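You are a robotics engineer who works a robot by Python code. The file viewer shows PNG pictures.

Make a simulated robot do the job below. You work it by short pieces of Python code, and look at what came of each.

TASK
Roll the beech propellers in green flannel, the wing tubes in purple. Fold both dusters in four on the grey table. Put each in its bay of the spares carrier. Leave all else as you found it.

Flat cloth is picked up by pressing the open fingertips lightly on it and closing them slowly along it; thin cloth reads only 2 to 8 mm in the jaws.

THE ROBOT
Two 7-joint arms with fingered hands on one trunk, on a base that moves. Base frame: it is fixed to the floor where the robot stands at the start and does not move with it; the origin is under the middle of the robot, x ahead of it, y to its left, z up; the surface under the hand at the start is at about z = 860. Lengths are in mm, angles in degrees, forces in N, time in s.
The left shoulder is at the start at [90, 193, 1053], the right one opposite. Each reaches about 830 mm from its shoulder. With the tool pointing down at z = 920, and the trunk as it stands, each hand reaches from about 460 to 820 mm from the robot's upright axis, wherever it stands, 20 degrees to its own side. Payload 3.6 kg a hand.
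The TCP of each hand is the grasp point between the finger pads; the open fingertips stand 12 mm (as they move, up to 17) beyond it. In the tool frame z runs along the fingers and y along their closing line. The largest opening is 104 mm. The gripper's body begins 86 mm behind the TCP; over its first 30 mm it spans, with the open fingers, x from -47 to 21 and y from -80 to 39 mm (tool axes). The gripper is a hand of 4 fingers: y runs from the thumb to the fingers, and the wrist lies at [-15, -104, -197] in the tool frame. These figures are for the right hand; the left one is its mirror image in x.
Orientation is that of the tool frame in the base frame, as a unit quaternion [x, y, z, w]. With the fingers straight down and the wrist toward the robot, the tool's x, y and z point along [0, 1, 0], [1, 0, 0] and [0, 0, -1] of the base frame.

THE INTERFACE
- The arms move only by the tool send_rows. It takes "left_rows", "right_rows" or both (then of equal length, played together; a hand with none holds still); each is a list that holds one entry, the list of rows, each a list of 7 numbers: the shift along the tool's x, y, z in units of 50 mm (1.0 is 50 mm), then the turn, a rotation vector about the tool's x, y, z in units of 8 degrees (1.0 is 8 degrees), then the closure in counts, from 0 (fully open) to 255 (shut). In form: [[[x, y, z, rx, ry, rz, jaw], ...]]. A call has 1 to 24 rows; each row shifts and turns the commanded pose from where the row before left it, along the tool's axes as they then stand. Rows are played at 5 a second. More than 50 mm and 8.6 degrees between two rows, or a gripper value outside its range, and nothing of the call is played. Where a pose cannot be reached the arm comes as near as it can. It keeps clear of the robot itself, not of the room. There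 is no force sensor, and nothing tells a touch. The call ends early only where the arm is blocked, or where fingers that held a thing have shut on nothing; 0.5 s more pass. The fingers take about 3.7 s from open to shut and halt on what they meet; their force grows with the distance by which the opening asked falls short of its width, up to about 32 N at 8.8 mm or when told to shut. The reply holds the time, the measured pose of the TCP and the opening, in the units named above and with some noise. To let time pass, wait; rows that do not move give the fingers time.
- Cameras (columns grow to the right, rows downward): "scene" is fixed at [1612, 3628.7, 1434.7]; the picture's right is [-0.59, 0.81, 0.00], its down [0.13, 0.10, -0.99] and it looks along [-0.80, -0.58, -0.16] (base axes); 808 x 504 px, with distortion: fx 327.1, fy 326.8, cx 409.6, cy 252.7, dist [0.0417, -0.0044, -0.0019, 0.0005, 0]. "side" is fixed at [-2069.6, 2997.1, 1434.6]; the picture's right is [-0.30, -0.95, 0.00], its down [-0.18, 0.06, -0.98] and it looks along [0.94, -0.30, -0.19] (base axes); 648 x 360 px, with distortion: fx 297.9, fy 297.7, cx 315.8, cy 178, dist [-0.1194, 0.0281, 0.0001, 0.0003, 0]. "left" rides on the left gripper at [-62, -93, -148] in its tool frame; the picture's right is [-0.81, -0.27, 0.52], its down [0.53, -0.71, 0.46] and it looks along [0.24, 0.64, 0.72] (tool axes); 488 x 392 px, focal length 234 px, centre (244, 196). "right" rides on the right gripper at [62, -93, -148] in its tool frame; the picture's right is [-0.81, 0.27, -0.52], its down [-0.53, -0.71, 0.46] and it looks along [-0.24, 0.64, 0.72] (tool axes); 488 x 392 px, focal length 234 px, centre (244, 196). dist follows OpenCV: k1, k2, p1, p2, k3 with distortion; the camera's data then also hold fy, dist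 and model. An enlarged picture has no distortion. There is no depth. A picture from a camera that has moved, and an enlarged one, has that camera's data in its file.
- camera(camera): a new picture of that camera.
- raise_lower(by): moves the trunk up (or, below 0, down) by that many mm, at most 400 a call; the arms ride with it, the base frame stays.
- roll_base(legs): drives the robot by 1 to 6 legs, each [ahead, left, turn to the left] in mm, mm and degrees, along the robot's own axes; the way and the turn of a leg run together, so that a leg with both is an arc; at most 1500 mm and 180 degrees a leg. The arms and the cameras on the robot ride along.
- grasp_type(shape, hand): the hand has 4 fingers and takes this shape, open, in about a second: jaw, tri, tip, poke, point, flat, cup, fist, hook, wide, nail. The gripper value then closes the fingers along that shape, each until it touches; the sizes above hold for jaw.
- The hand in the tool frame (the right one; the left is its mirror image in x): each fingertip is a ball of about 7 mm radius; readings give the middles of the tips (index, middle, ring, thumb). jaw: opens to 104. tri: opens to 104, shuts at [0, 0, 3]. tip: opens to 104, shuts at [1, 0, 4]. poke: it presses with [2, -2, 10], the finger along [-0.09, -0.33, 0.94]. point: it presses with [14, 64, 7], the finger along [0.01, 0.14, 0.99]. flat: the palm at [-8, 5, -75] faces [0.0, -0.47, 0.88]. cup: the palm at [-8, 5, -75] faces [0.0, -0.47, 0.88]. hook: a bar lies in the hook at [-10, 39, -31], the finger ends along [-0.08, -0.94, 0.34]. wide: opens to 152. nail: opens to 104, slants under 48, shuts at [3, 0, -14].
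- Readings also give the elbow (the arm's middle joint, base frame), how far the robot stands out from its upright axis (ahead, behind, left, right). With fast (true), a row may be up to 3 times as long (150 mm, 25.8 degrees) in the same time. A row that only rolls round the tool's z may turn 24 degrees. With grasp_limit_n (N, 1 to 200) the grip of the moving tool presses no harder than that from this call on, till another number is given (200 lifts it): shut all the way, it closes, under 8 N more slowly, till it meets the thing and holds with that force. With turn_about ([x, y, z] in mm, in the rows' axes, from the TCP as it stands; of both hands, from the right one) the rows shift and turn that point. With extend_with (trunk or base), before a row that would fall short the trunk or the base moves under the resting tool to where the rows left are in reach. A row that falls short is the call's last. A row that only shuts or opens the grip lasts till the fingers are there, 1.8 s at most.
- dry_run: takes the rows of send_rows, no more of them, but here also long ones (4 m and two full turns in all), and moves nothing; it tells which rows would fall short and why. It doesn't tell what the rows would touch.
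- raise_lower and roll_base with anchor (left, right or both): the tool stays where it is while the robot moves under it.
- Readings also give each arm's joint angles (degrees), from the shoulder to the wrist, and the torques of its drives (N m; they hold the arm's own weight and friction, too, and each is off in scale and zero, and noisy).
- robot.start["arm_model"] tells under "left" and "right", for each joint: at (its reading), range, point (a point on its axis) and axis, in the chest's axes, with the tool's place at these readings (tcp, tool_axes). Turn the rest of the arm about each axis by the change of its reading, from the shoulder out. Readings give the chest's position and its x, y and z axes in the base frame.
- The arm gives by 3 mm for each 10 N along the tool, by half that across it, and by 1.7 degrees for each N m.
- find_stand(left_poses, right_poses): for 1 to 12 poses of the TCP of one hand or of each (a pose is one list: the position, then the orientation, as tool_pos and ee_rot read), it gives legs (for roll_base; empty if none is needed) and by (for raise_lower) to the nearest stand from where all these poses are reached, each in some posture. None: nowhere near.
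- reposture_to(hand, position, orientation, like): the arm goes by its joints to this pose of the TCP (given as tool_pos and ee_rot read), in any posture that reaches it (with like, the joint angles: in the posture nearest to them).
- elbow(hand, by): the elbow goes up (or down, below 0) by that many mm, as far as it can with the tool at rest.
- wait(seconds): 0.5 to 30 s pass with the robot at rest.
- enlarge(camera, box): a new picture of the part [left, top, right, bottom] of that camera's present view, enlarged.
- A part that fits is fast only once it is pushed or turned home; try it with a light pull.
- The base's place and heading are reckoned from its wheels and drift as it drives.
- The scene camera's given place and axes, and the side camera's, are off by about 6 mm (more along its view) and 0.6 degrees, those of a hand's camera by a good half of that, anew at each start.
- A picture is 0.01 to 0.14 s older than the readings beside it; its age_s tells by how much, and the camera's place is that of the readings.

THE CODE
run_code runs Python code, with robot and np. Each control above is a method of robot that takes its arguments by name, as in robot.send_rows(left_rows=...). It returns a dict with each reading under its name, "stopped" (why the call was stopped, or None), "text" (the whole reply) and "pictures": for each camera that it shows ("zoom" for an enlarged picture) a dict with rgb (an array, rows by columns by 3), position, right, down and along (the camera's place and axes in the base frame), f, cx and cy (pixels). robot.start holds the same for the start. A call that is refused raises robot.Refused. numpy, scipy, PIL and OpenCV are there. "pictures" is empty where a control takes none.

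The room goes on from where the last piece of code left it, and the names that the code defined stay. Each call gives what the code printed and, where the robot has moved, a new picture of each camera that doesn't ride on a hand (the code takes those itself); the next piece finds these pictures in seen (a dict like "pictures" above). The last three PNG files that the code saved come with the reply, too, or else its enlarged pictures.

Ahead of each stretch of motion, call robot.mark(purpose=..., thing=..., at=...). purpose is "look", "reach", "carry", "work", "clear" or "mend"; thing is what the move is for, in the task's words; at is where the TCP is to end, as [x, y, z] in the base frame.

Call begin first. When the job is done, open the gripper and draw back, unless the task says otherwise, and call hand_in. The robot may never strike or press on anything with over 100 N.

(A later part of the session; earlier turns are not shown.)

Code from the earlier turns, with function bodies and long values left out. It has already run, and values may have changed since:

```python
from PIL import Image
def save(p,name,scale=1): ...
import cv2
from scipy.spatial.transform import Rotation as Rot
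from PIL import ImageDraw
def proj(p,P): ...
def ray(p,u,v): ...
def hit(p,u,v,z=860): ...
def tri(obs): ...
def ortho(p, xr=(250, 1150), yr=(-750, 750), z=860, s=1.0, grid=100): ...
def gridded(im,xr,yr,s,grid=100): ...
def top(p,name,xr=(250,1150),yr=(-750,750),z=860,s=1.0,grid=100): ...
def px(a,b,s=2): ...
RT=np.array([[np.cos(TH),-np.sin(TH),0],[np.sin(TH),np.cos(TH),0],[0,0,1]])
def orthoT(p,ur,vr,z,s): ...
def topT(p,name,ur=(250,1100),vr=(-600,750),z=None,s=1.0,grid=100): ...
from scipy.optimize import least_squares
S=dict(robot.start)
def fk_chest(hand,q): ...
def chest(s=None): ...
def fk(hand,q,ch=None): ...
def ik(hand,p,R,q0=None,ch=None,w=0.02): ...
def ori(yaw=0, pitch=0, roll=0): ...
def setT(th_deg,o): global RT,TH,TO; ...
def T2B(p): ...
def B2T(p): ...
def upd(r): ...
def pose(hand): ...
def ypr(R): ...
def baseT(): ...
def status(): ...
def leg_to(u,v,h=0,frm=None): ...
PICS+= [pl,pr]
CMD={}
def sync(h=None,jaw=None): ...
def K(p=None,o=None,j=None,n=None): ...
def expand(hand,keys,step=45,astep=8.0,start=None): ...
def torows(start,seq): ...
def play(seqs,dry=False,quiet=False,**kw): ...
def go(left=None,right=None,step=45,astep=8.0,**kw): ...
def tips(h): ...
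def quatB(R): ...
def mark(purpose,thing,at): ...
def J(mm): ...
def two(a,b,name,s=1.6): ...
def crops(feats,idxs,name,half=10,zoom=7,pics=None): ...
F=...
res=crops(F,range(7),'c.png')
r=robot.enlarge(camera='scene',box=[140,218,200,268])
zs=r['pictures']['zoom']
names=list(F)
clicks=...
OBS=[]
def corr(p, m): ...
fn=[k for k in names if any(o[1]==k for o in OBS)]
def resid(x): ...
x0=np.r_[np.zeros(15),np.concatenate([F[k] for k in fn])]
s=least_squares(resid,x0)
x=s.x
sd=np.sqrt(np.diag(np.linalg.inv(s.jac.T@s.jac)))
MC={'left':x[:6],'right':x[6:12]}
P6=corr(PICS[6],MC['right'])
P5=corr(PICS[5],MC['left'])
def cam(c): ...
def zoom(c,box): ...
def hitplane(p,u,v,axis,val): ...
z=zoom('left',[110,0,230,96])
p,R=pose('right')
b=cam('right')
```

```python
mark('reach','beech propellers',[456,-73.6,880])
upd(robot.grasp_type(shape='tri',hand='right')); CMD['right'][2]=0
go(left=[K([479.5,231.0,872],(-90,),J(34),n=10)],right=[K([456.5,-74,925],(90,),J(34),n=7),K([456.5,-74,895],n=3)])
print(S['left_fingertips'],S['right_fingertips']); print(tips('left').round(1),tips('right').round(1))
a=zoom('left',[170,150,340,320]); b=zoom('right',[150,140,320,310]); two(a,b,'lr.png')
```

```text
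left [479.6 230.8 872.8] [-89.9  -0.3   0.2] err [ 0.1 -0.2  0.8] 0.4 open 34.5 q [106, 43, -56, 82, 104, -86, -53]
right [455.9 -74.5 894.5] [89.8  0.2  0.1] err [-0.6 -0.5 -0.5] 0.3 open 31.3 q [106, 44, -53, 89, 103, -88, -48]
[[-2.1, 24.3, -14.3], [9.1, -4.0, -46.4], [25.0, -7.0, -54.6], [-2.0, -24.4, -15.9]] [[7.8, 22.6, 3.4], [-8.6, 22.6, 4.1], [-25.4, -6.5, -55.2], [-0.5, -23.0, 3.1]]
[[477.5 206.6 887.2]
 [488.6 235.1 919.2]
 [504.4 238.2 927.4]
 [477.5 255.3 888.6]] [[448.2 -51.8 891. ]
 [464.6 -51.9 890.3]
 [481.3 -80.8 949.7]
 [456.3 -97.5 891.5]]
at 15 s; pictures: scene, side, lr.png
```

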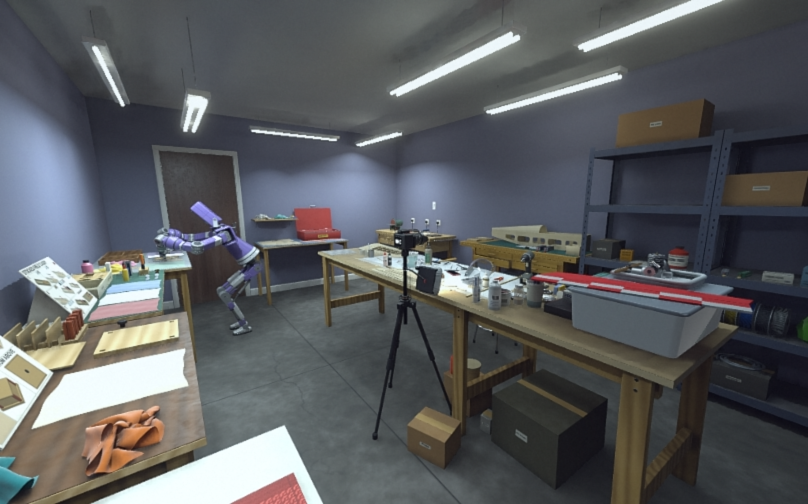

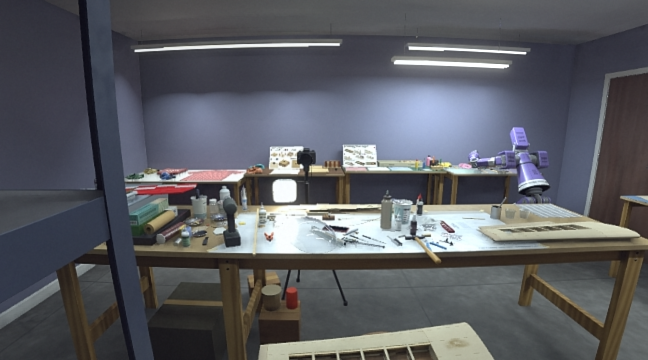

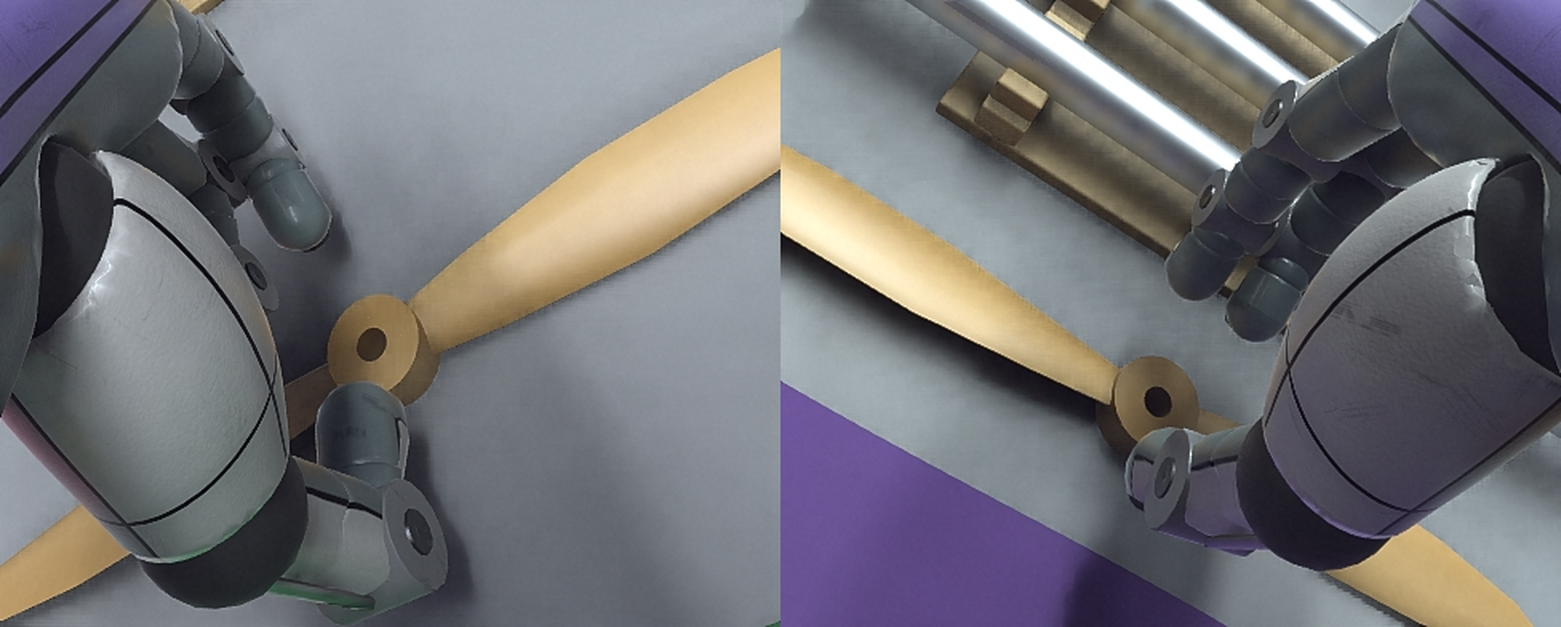

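```python
def tq(h): return np.array(S[h+'_joint torques'])
print(tq('left'),tq('right'))
go(left=[K([479.5,232,858],n=2),K([479.5,232,854.5],n=2)],right=[K([456.5,-73.5,877],n=2),K([456.5,-73.5,874],n=2)])
print(tq('left'),tq('right'))
print(S['left_fingertips'],S['right_fingertips']); print(tips('left').round(1),tips('right').round(1))
a=zoom('left',[170,150,340,320]); b=zoom('right',[150,140,320,310]); two(a,b,'lr.png')
```

```text
[14.63  2.58  6.5   2.55  0.44  0.57 -0.04] [9.54 0.72 8.64 2.16 0.32 0.67 0.02]
left [480.1 231.5 854.7] [-89.9  -0.3   0.2] err [ 0.6 -0.5  0.2] 0.4 open 34.8 q [104, 43, -56, 82, 103, -85, -55]
right [456.1 -74.3 873.7] [89.8  0.2  0.1] err [-0.4 -0.8 -0.3] 0.3 open 33.3 q [104, 45, -54, 89, 102, -86, -49]
[14.82  2.82  6.29  2.55  0.66  0.53  0.08] [9.46 1.43 9.26 2.63 0.41 0.64 0.06]
[[-2.1, 24.3, -14.3], [9.1, -4.0, -46.4], [25.0, -7.0, -54.6], [-2.0, -24.4, -15.9]] [[9.1, 23.7, 3.7], [-8.7, 24.3, 3.9], [-25.4, -6.5, -55.2], [-0.6, -25.4, 2.9]]
[[478.  207.3 869.1]
 [489.1 235.8 901.1]
 [504.9 238.8 909.3]
 [478.  256.  870.5]] [[447.  -50.6 869.9]
 [464.8 -50.1 869.7]
 [481.5 -80.7 928.9]
 [456.5 -99.7 870.9]]
at 17 s; pictures: scene, side, lr.png
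```

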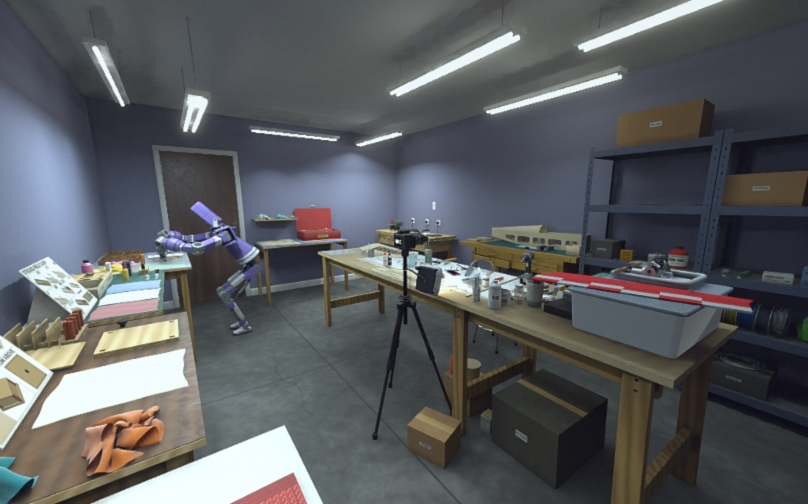

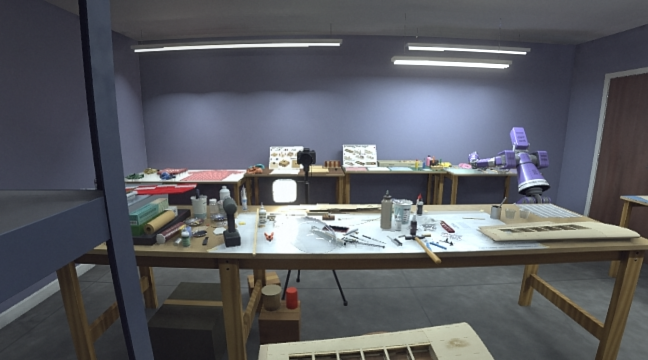

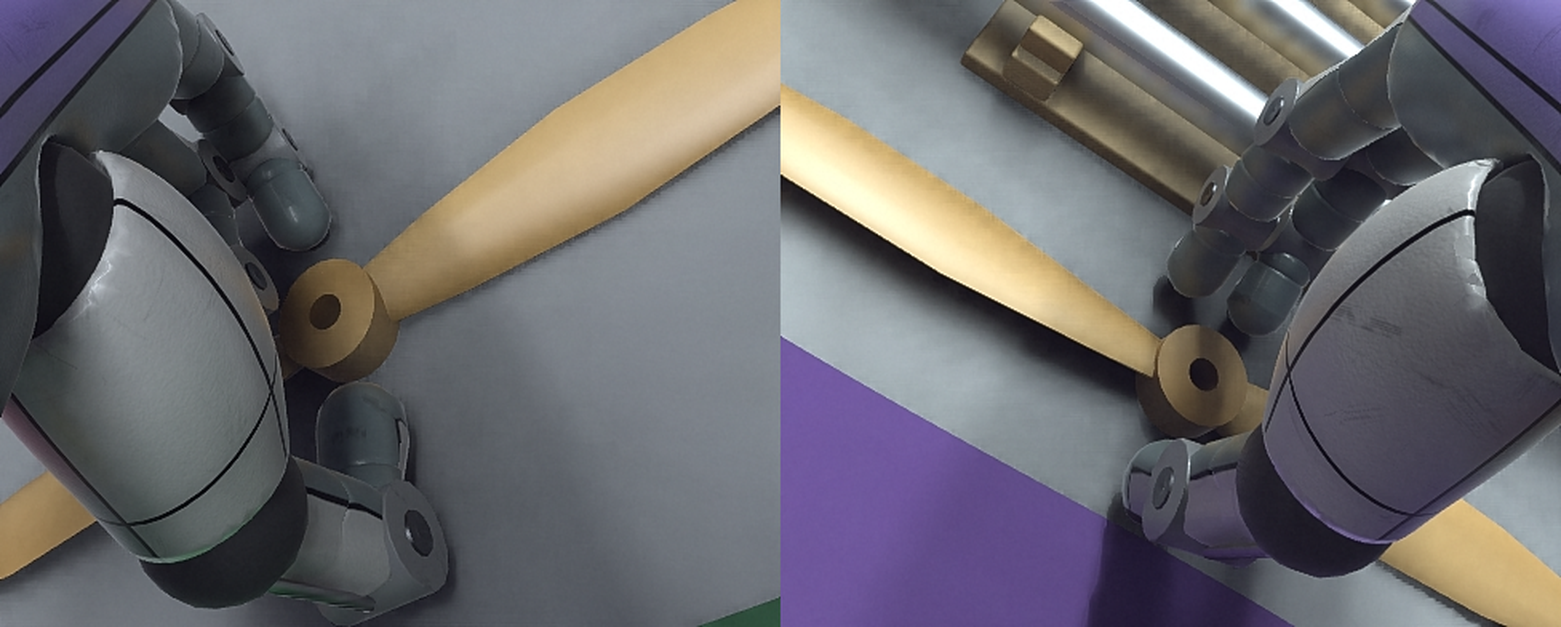

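```python
go(left=[K([479.5,232,851.5],n=2)],right=[K([456.5,-73.5,871],n=2)])
print(tq('left'),tq('right'))
print(S['left_fingertips'],S['right_fingertips']); print(tips('left').round(1),tips('right').round(1))
a=zoom('left',[170,150,340,320]); b=zoom('right',[150,140,320,310]); two(a,b,'lr.png')
```

```text
left [480.1 231.3 853.3] [-89.9  -0.5   0.1] err [ 0.6 -0.7  1.8] 0.5 open 35.1 q [104, 43, -56, 82, 102, -84, -55]
right [455.9 -74.2 871.8] [89.8  0.2  0.1] err [-0.6 -0.7  0.8] 0.3 open 33.6 q [103, 45, -54, 89, 102, -86, -49]
[14.07  2.4   4.79  2.37  0.35  0.27  0.05] [8.9  1.17 8.29 2.89 0.29 0.52 0.07]
[[-2.1, 24.3, -14.3], [9.1, -4.0, -46.4], [25.0, -7.0, -54.6], [-2.0, -24.4, -15.9]] [[9.1, 23.7, 3.7], [-8.7, 24.3, 3.9], [-25.4, -6.5, -55.2], [-0.6, -25.4, 2.9]]
[[478.  207.1 867.8]
 [489.1 235.7 899.7]
 [505.  238.8 907.9]
 [478.  255.8 869. ]] [[446.9 -50.5 868. ]
 [464.7 -50.  867.8]
 [481.4 -80.6 927. ]
 [456.4 -99.7 869. ]]
at 17 s; pictures: scene, side, lr.png
```

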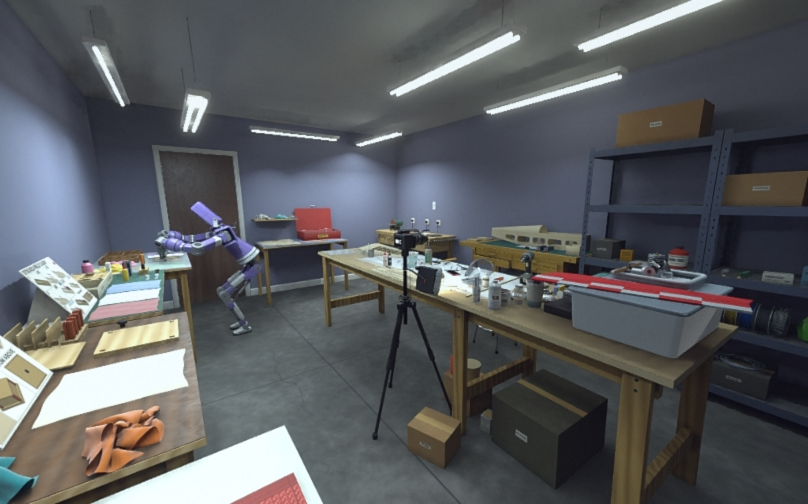

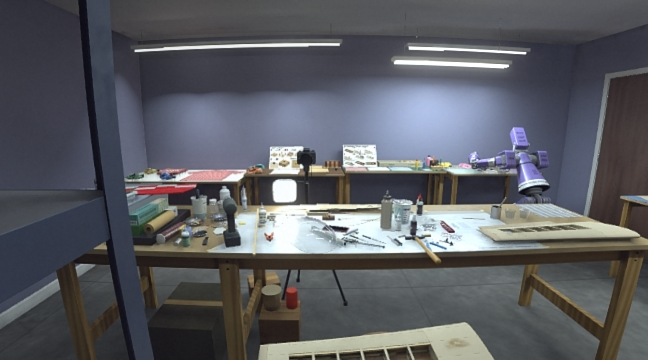

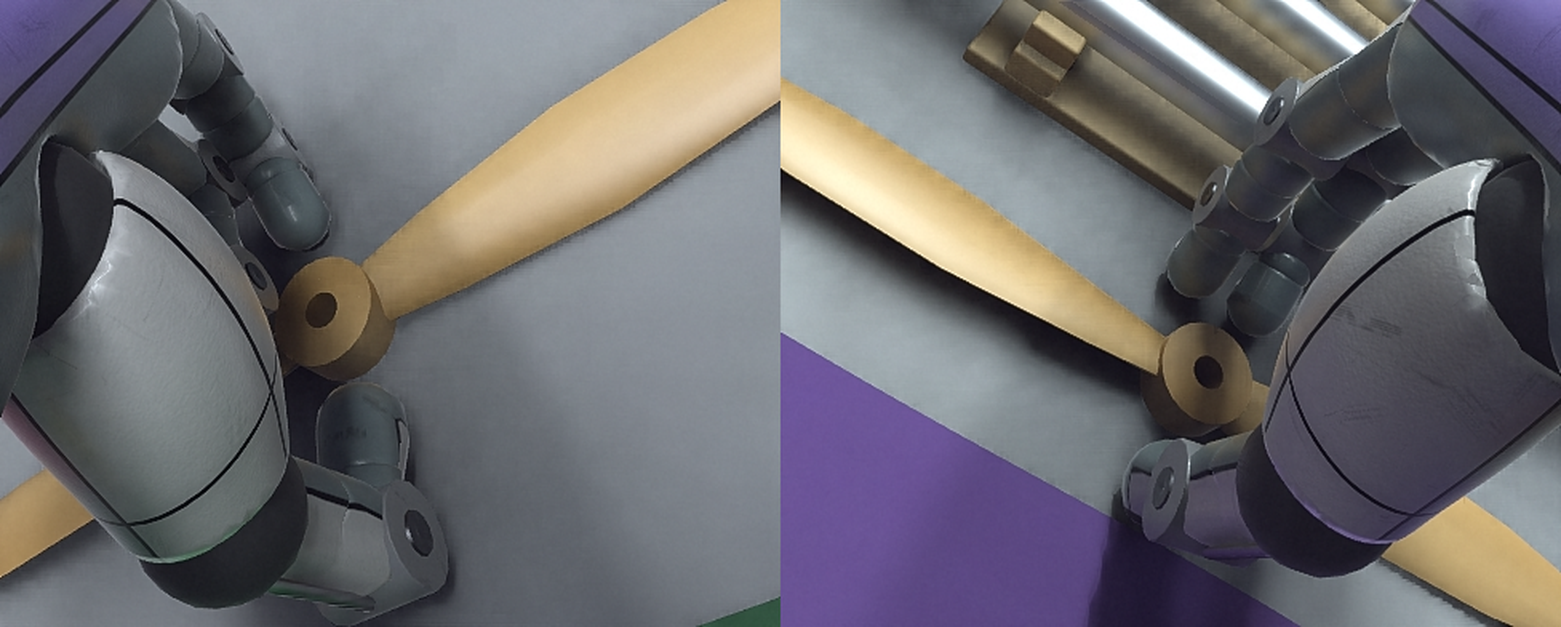

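```python
ZT=861.0
go(left=[K([479.5,232,852.5],j=255),K()],right=[K([456.5,-73.5,871.5],j=255),K()],grasp_limit_n=6)
print(S['left_fingertips'],S['right_fingertips'])
mark('carry','beech propellers',[479,232,900])
go(left=[K([479.5,232,884],n=4),K([479.5,232,915],n=2)],right=[K([456.5,-73.5,903],n=4),K([456.5,-73.5,935],n=2)])
print(S['left_fingertips'],S['right_fingertips'])
a=cam('left'); b=cam('right'); two(a,b,'lr.png')
```

```text
left [479.9 231.3 852.9] [-89.9  -0.3   0.2] err [ 0.4 -0.7  0.4] 0.4 open 21.5 q [104, 43, -57, 82, 102, -84, -55]
right [455.9 -74.7 872.1] [89.8  0.4  0.1] err [-0.6 -1.2  0.6] 0.4 open 15.1 q [103, 45, -54, 89, 102, -86, -49]
[[-3.1, 16.0, -14.2], [9.1, -4.0, -46.4], [25.0, -7.0, -54.6], [-1.4, -19.1, -15.0]] [[9.1, 13.9, 3.9], [-8.5, 13.7, 3.8], [-25.4, -6.5, -55.2], [-0.4, -17.1, 3.6]]
left [479.8 231.7 915.8] [-89.9  -0.1  -0.2] err [ 0.3 -0.3  0.8] 0.3 open 16.8 q [111, 41, -54, 81, 104, -91, -51]
right [456.2 -74.  935. ] [89.8  0.2  0.1] err [-0.3 -0.5  0. ] 0.3 open 14.2 q [110, 43, -51, 87, 104, -93, -45]
[[-3.5, 14.9, -13.4], [9.5, -2.4, -58.3], [24.6, -4.7, -65.3], [-3.1, -16.6, -15.3]] [[9.6, 13.0, 4.1], [-8.0, 14.1, 3.4], [-25.3, -5.0, -63.7], [-0.2, -17.2, 2.4]]
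at 20 s; pictures: scene, side, lr.png
```

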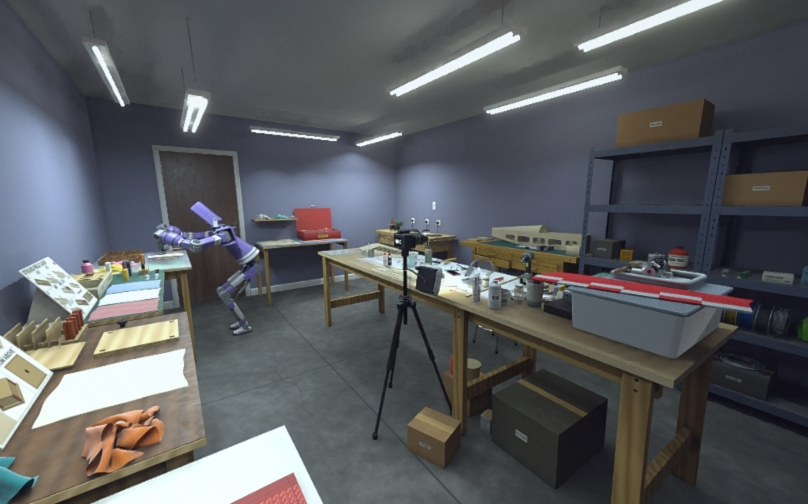

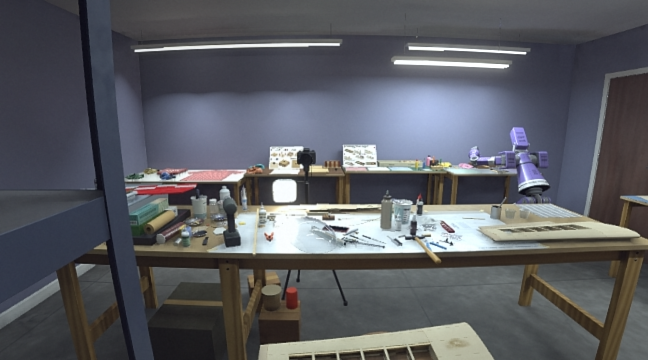

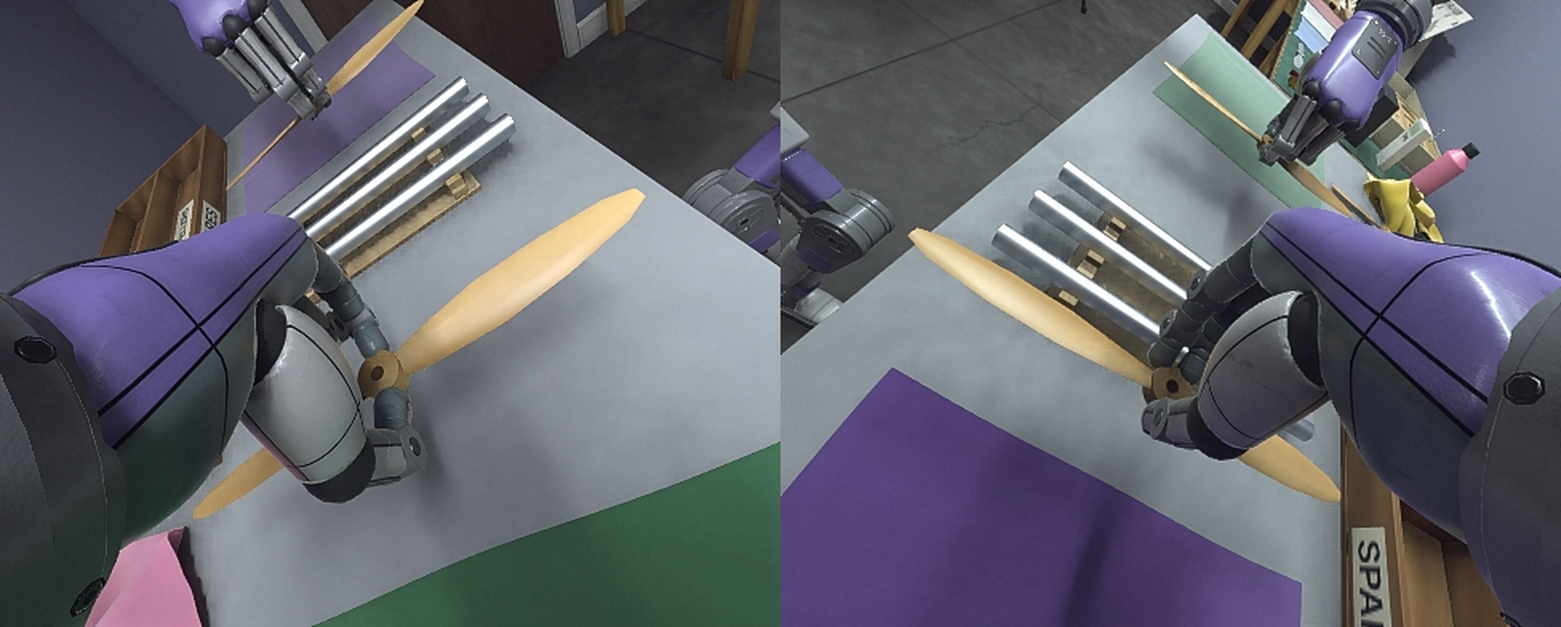

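```python
mark('carry','beech propellers',[430,461,935])
go(left=[K([440,85,945],(0,),n=12)],right=[K([445,-222,965],(0,),n=12)])
def drive(u,v,h=0,legs=None):
    old={k:(CMD[k][0]-pose(k)[0],pose(k)[1].T@CMD[k][1]) for k in CMD}
    r=upd(robot.roll_base(legs=legs or [leg_to(u,v,h)]))
    for k in CMD:
        p,R=pose(k); CMD[k][0]=p; CMD[k][1]=R
    status(); return r
drive(-90,455)
a=cam('left'); b=cam('right'); two(a,b,'lr.png')
topT(a,'tl.png',ur=(280,1000),vr=(50,750),s=1.3,grid=50); topT(b,'tr.png',ur=(280,1000),vr=(50,750),s=1.3,grid=50)
```

```text
left [440.4  84.7 946.7] [-0.1 -0.3 -0.1] err [ 0.4 -0.3  1.7] 0.4 open 16.5 q [123, 25, -71, 113, 57, -103, 79]
right [ 444.  -222.6  966.5] [-0.3 -0.1 -0.2] err [-1.  -0.6  1.5] 0.4 open 13.3 q [111, 70, -52, 116, 71, -87, 41]
t 26.5 stopped None base [-9.110e+01  4.517e+02 -3.000e-01] chest [ -17.  452. 1066.]
left [432.3 459.  945.5] [-0.2 -0.3 -0.1] open 16.5 nail q [123, 25, -71, 113, 57, -103, 79] elb [ 295.  748. 1054.]
right [435.4 152.3 966.1] [-0.3 -0.1 -0.3] open 12.2 tri q [111, 70, -52, 116, 71, -87, 41] elb [ 127.  -27. 1041.]
at 26 s; pictures: scene, side, lr.png, tl.png, tr.png
```

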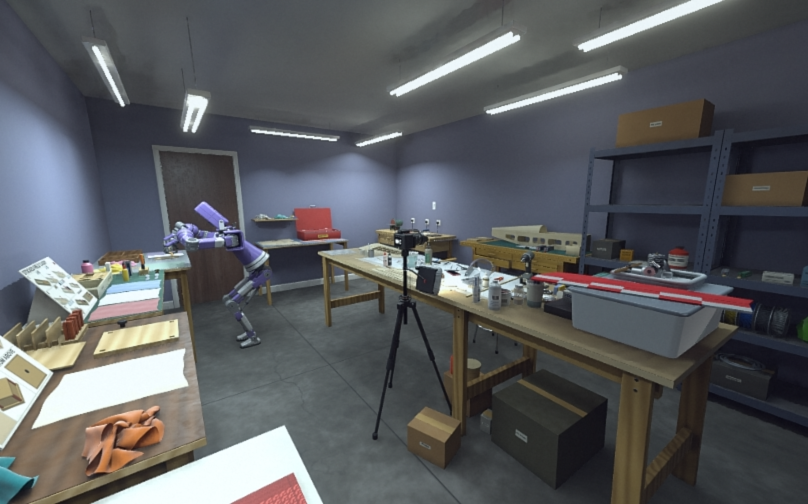

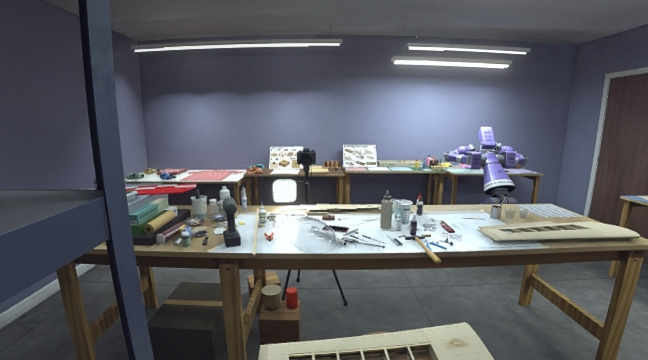

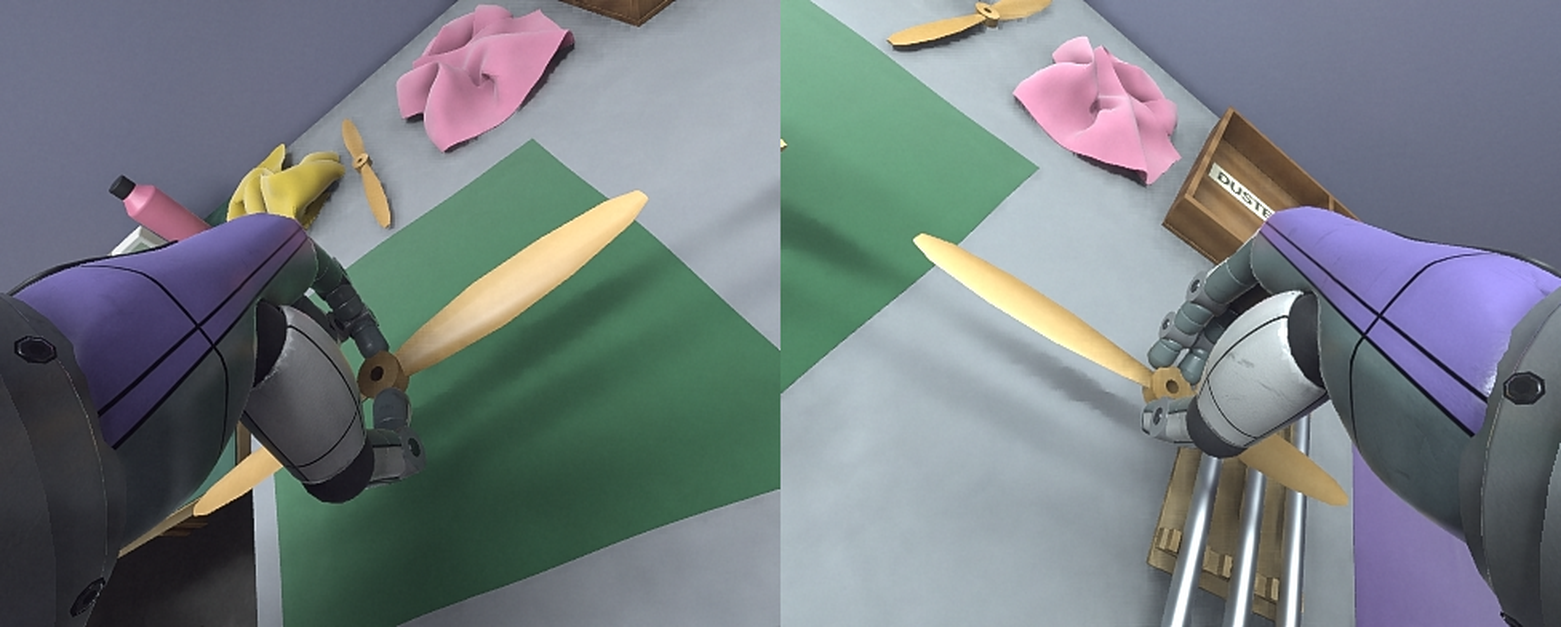

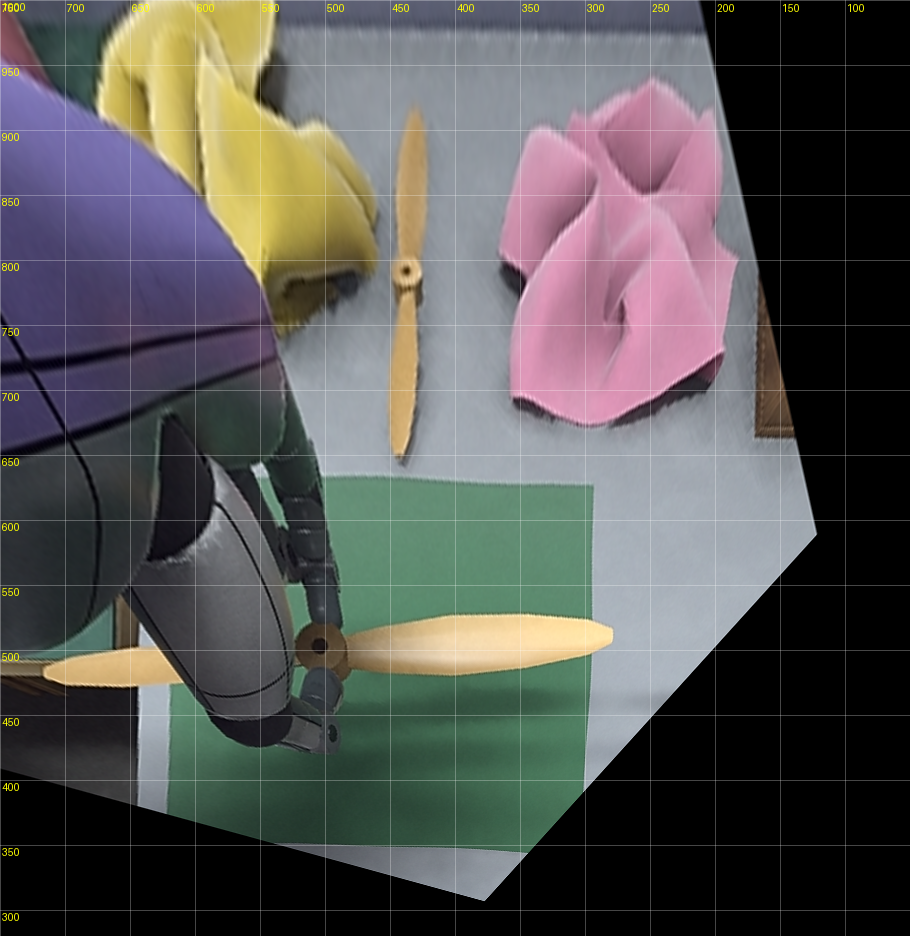

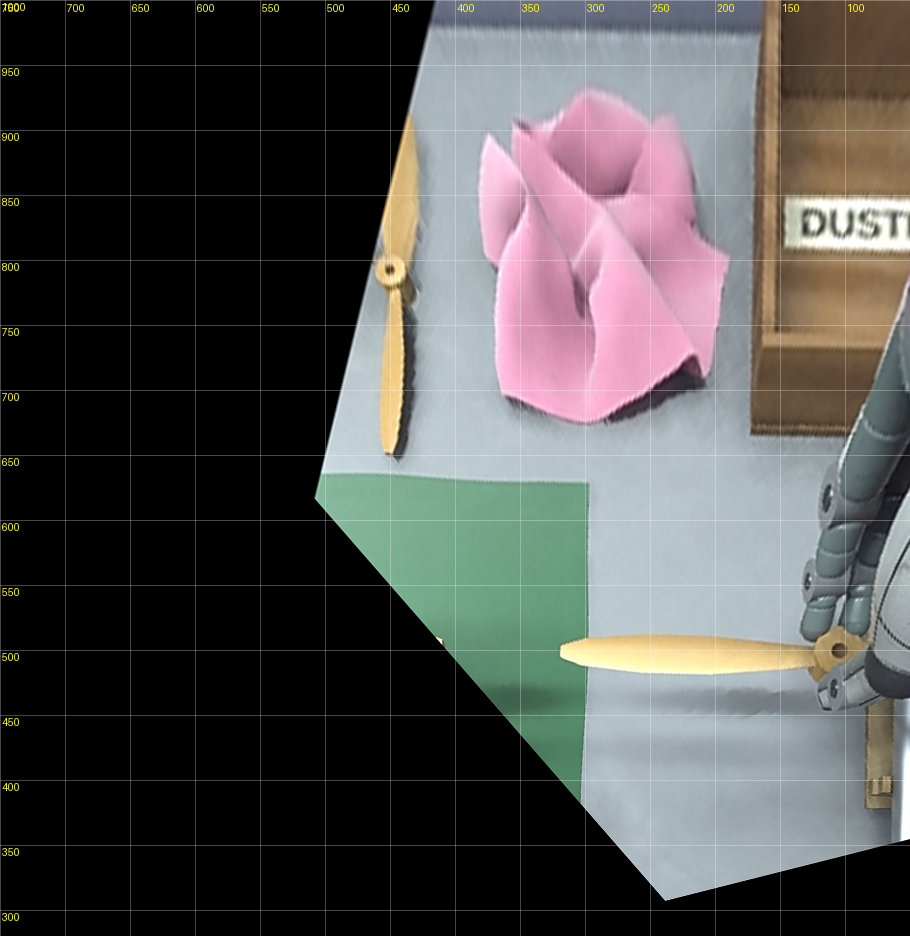

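```python
mark('carry','beech propellers',[434,463,856])
go(left=[K([434,463,900],(-4.5,)),K([434,463,866]),K([434,463,856],n=2),K(j=J(36))])
a=cam('left')
mark('carry','beech propellers',[434,460,915])
go(left=[K([434,463,885],n=1),K([425,500,930]),K([370,690,1010],(0,),n=6),K(n=1)],right=[K([435,160,966],n=2),K([433,460,925],(-1.5,),n=7)])
b=cam('right'); two(a,b,'lr.png')
topT(b,'tr.png',ur=(300,650),vr=(280,650),s=2.5,grid=50,z=872)
print(S['right_fingertips'])
zs=zoom('scene',[140,240,200,278]); save(zs,'zs.png',1.3)
```

```text
left [433.9 461.8 856.1] [-4.3 -0.1  0.1] err [-0.1 -1.2  0.1] 0.3 open 34.5 q [114, 28, -78, 116, 47, -94, 77]
left [ 369.9  688.3 1009.6] [ 0.  -0.  -0.3] err [-0.1 -1.7 -0.4] 0.3 open 34.5 q [123, 68, -54, 129, 79, -98, 56]
right [433.3 459.2 924.7] [-1.5 -0.2  0.1] err [ 0.3 -0.8 -0.3] 0.3 open 12.2 q [123, 22, -75, 112, 55, -102, 82]
[[8.1, 12.8, 4.3], [-8.8, 13.8, 4.2], [-26.0, -5.1, -64.0], [-0.2, -17.2, 2.4]]
at 31 s; pictures: scene, side, lr.png, tr.png, zs.png
```

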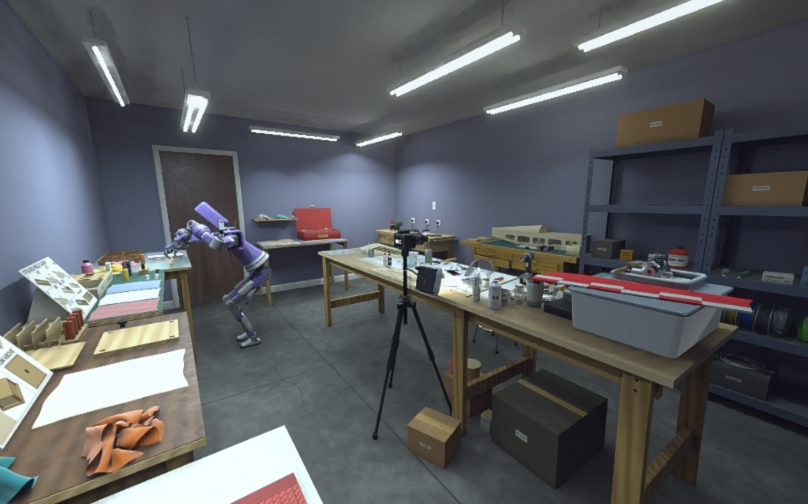

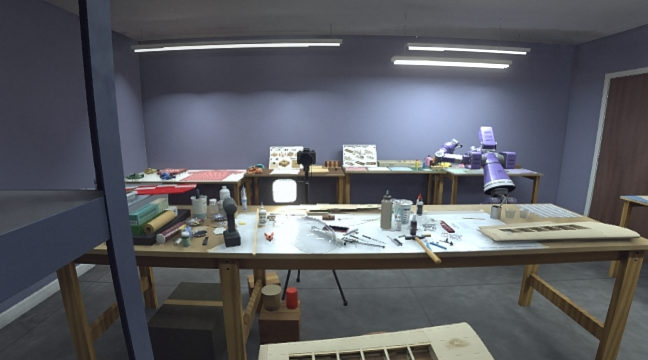

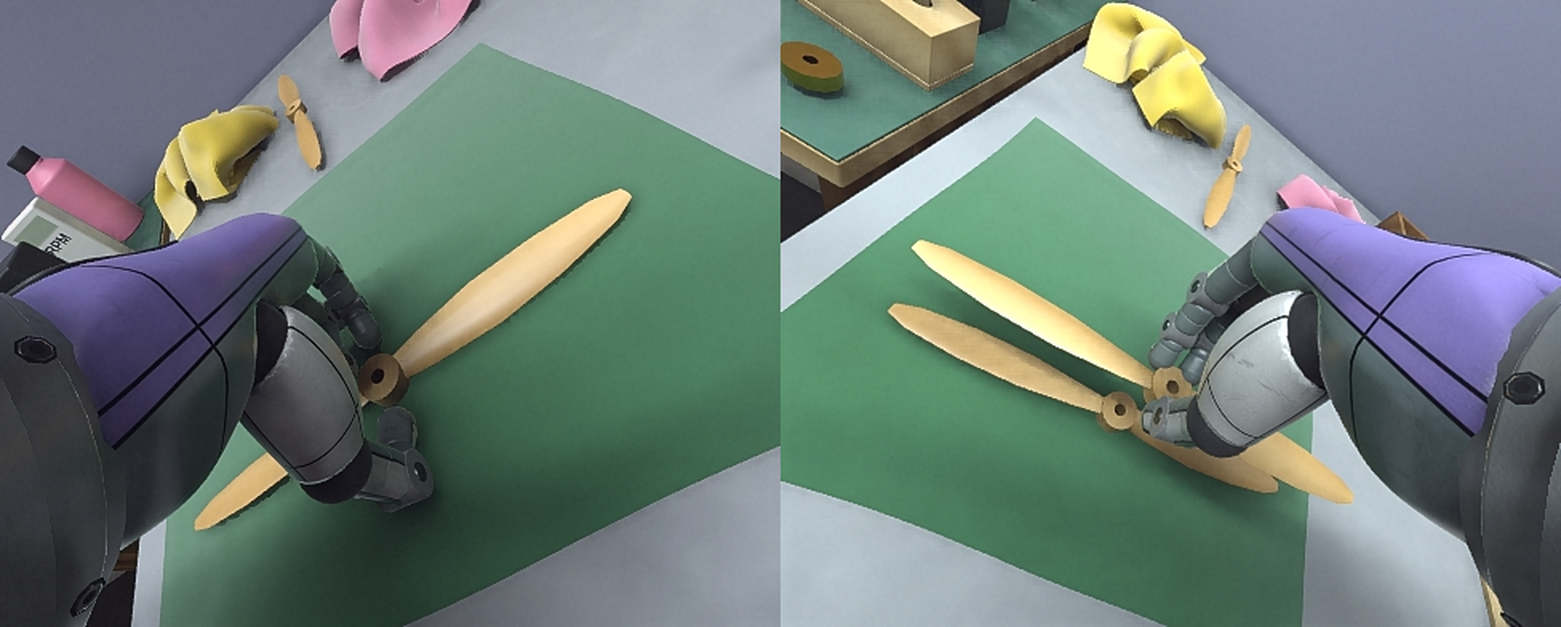

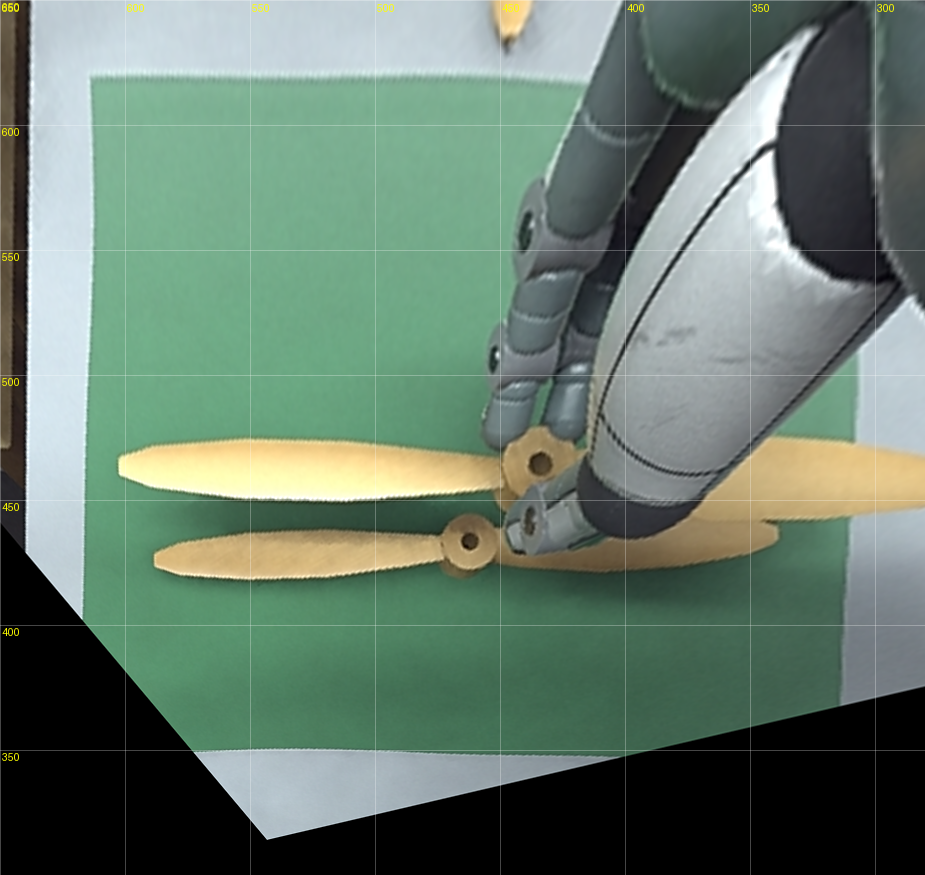

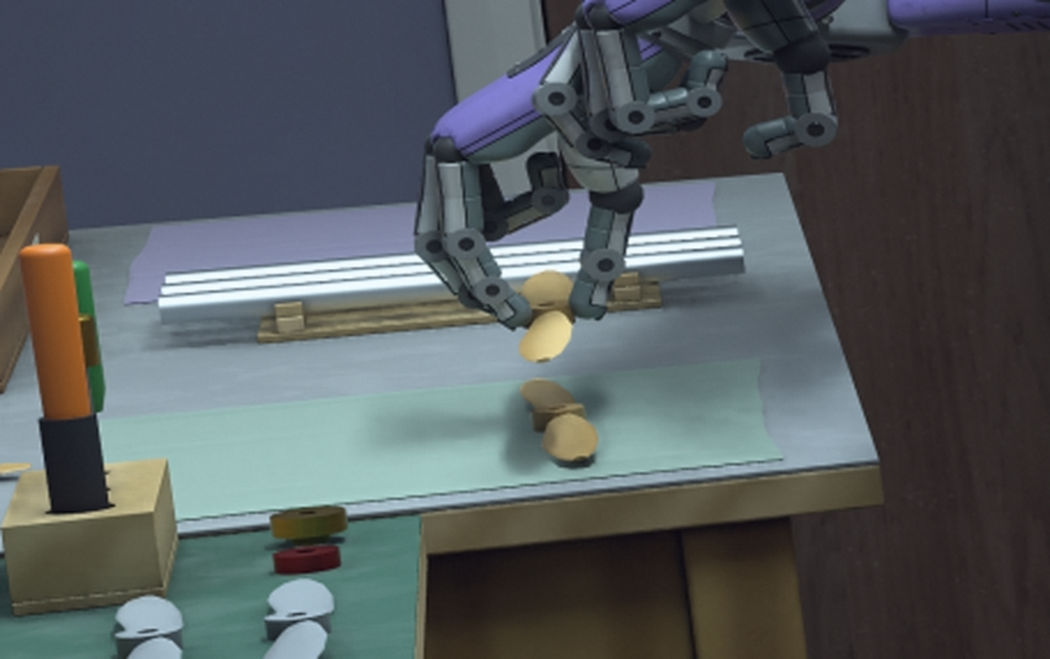

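```python
mark('carry','beech propellers',[435,462.5,885])
go(right=[K([435,463,893],(0.8,)),K([435,463,885],n=2),K(j=J(34))])
b=cam('right')
mark('reach','beech propellers',[770,441,930])
go(right=[K([435,463,915],n=1),K([595,441,955],(90,),n=12)])
drive(85,452)
c=cam('right'); a=cam('left'); two(b,c,'lr.png')
topT(c,'tr.png',ur=(550,950),vr=(250,700),s=2,grid=50,z=871);topT(a,'tl.png',ur=(300,1000),vr=(150,800),s=1.4,grid=50)
```

```text
right [435.1 462.6 885.4] [ 0.6 -0.2  0.1] err [ 0.1 -0.4  0.4] 0.3 open 31.6 q [118, 22, -78, 112, 50, -98, 82]
right [583.6 440.9 952. ] [83.8  0.   0.1] err [-11.4  -0.1  -3. ] 6.2 open 31.6 q [130, -1, -60, 16, 97, -88, -65]
t 38.5 stopped None base [8.210e+01 4.524e+02 3.000e-01] chest [ 156.  452. 1067.]
left [ 541.8  692.  1009.6] [ 0.3  0.2 -0. ] open 34.5 nail q [124, 68, -54, 129, 79, -98, 56] elb [ 309.  926. 1068.]
right [757.2 445.7 951.5] [84.   0.1  0.1] open 31.6 tri q [130, -1, -60, 15, 96, -88, -66] elb [ 480.  292. 1099.]
at 39 s; pictures: scene, side, lr.png, tr.png, tl.png
```

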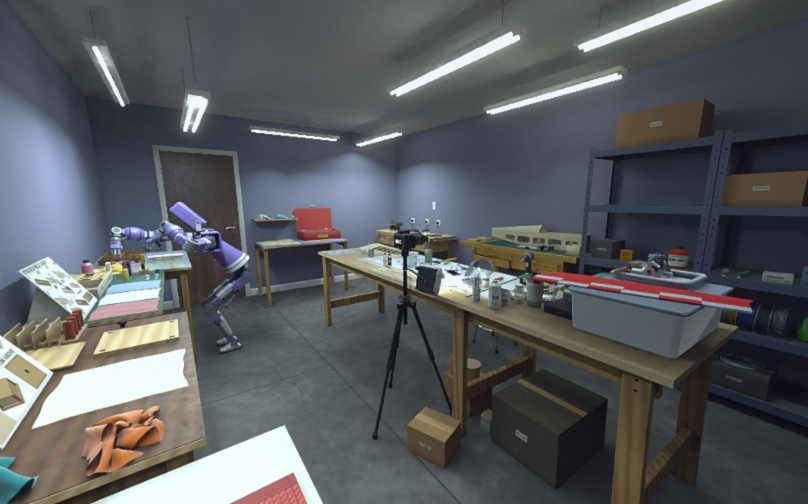

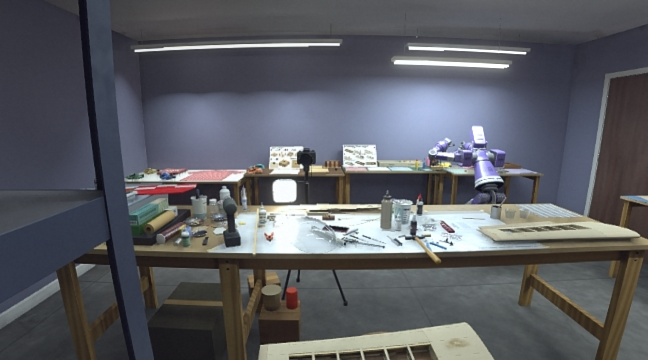

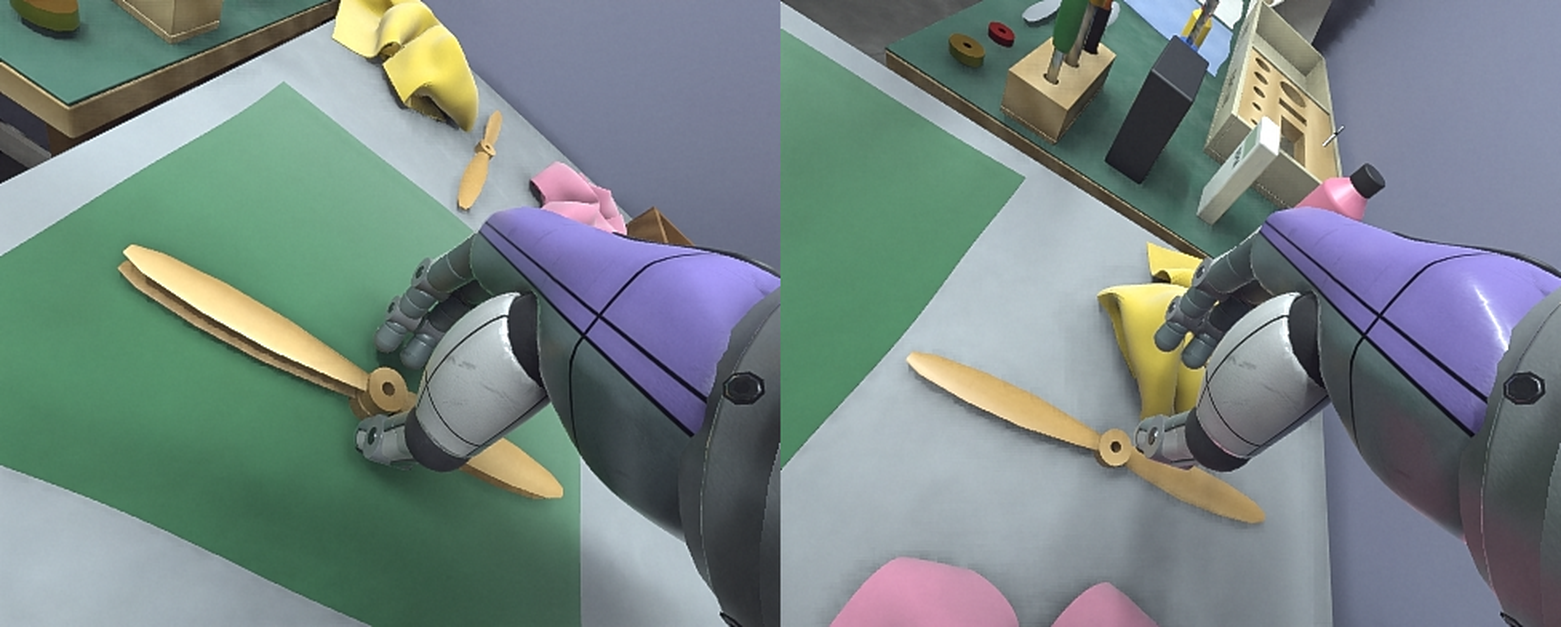

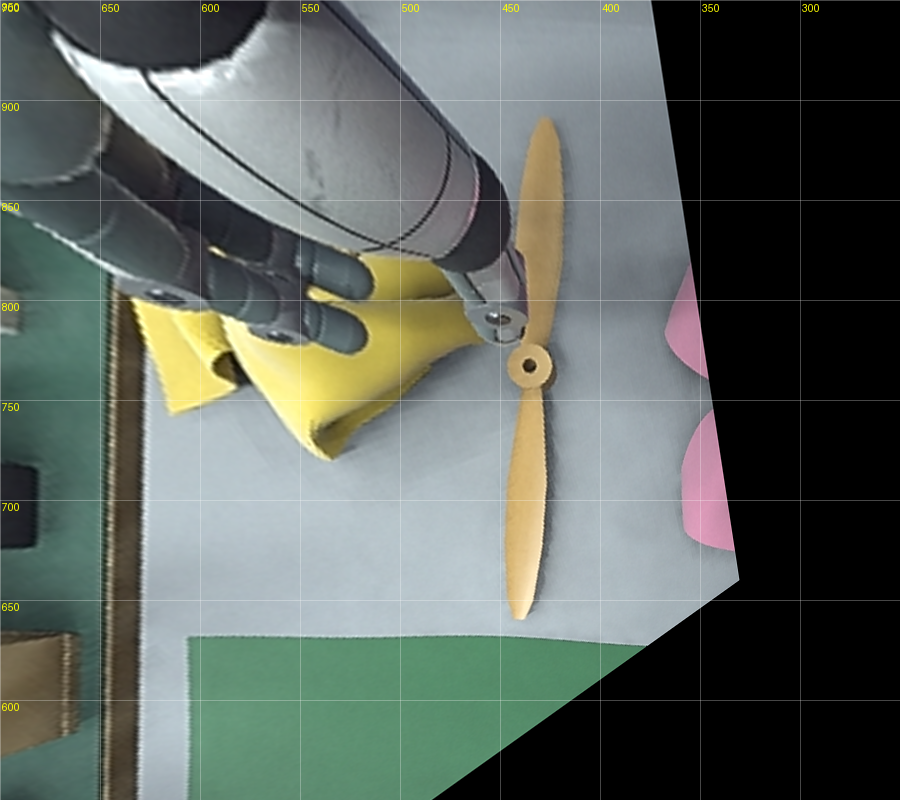

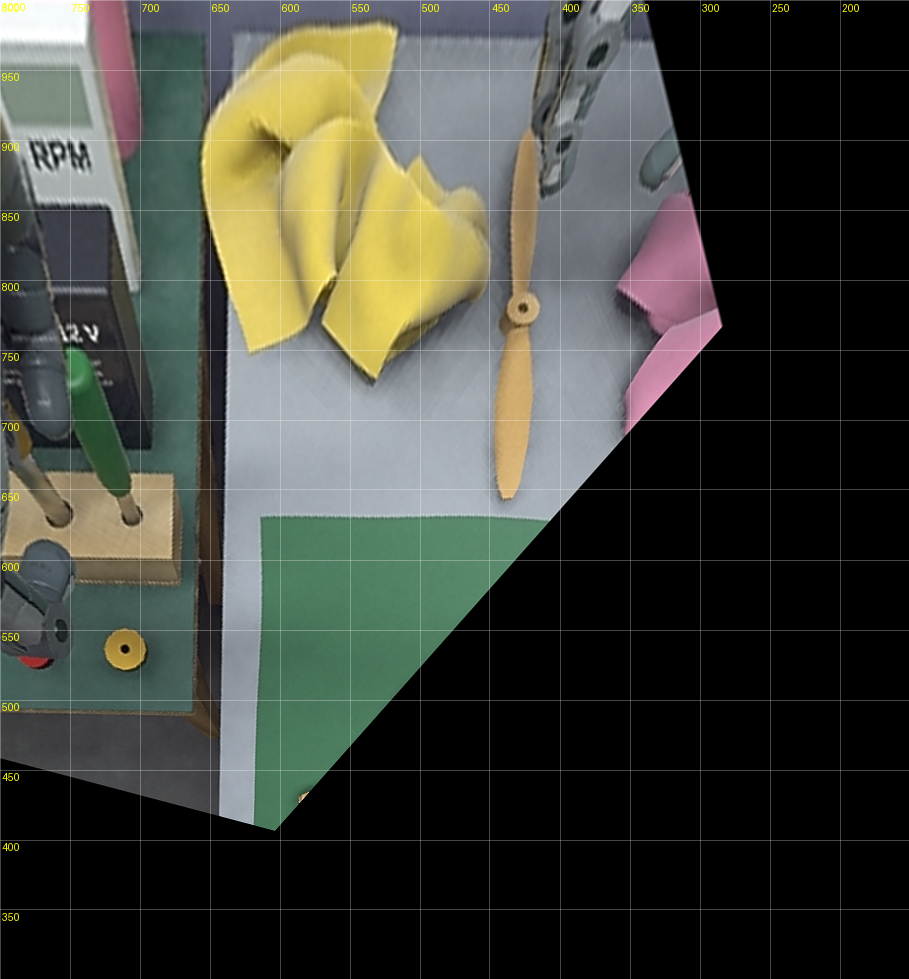

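```python
for yw in (84,78,72):
    print(yw); go(right=[K([767,436,915],(yw,)),K([767,436,872])],dry=True)
```

```text
84
right hand would fall short: row 1 (row 1: the arm is stretched; short by 10.0 mm and 0.0 degrees; another posture of the arm reaches the last pose; with extend_with the robot looks for a place from which the rows are in reach)
right fingertips at the last pose, as now bent (base frame): [[864.0, 211.0, 868.0], [880.0, 204.0, 868.0], [882.0, 169.0, 927.0], [852.0, 162.0, 868.0]]
78
every row is in reach
right fingertips at the last pose, as now bent (base frame): [[866.0, 211.0, 868.0], [882.0, 202.0, 868.0], [881.0, 167.0, 927.0], [850.0, 164.0, 868.0]]
72
every row is in reach
right fingertips at the last pose, as now bent (base frame): [[869.0, 210.0, 868.0], [884.0, 200.0, 868.0], [879.0, 165.0, 927.0], [848.0, 165.0, 868.0]]
at 39 s; pictures: scene, side
```

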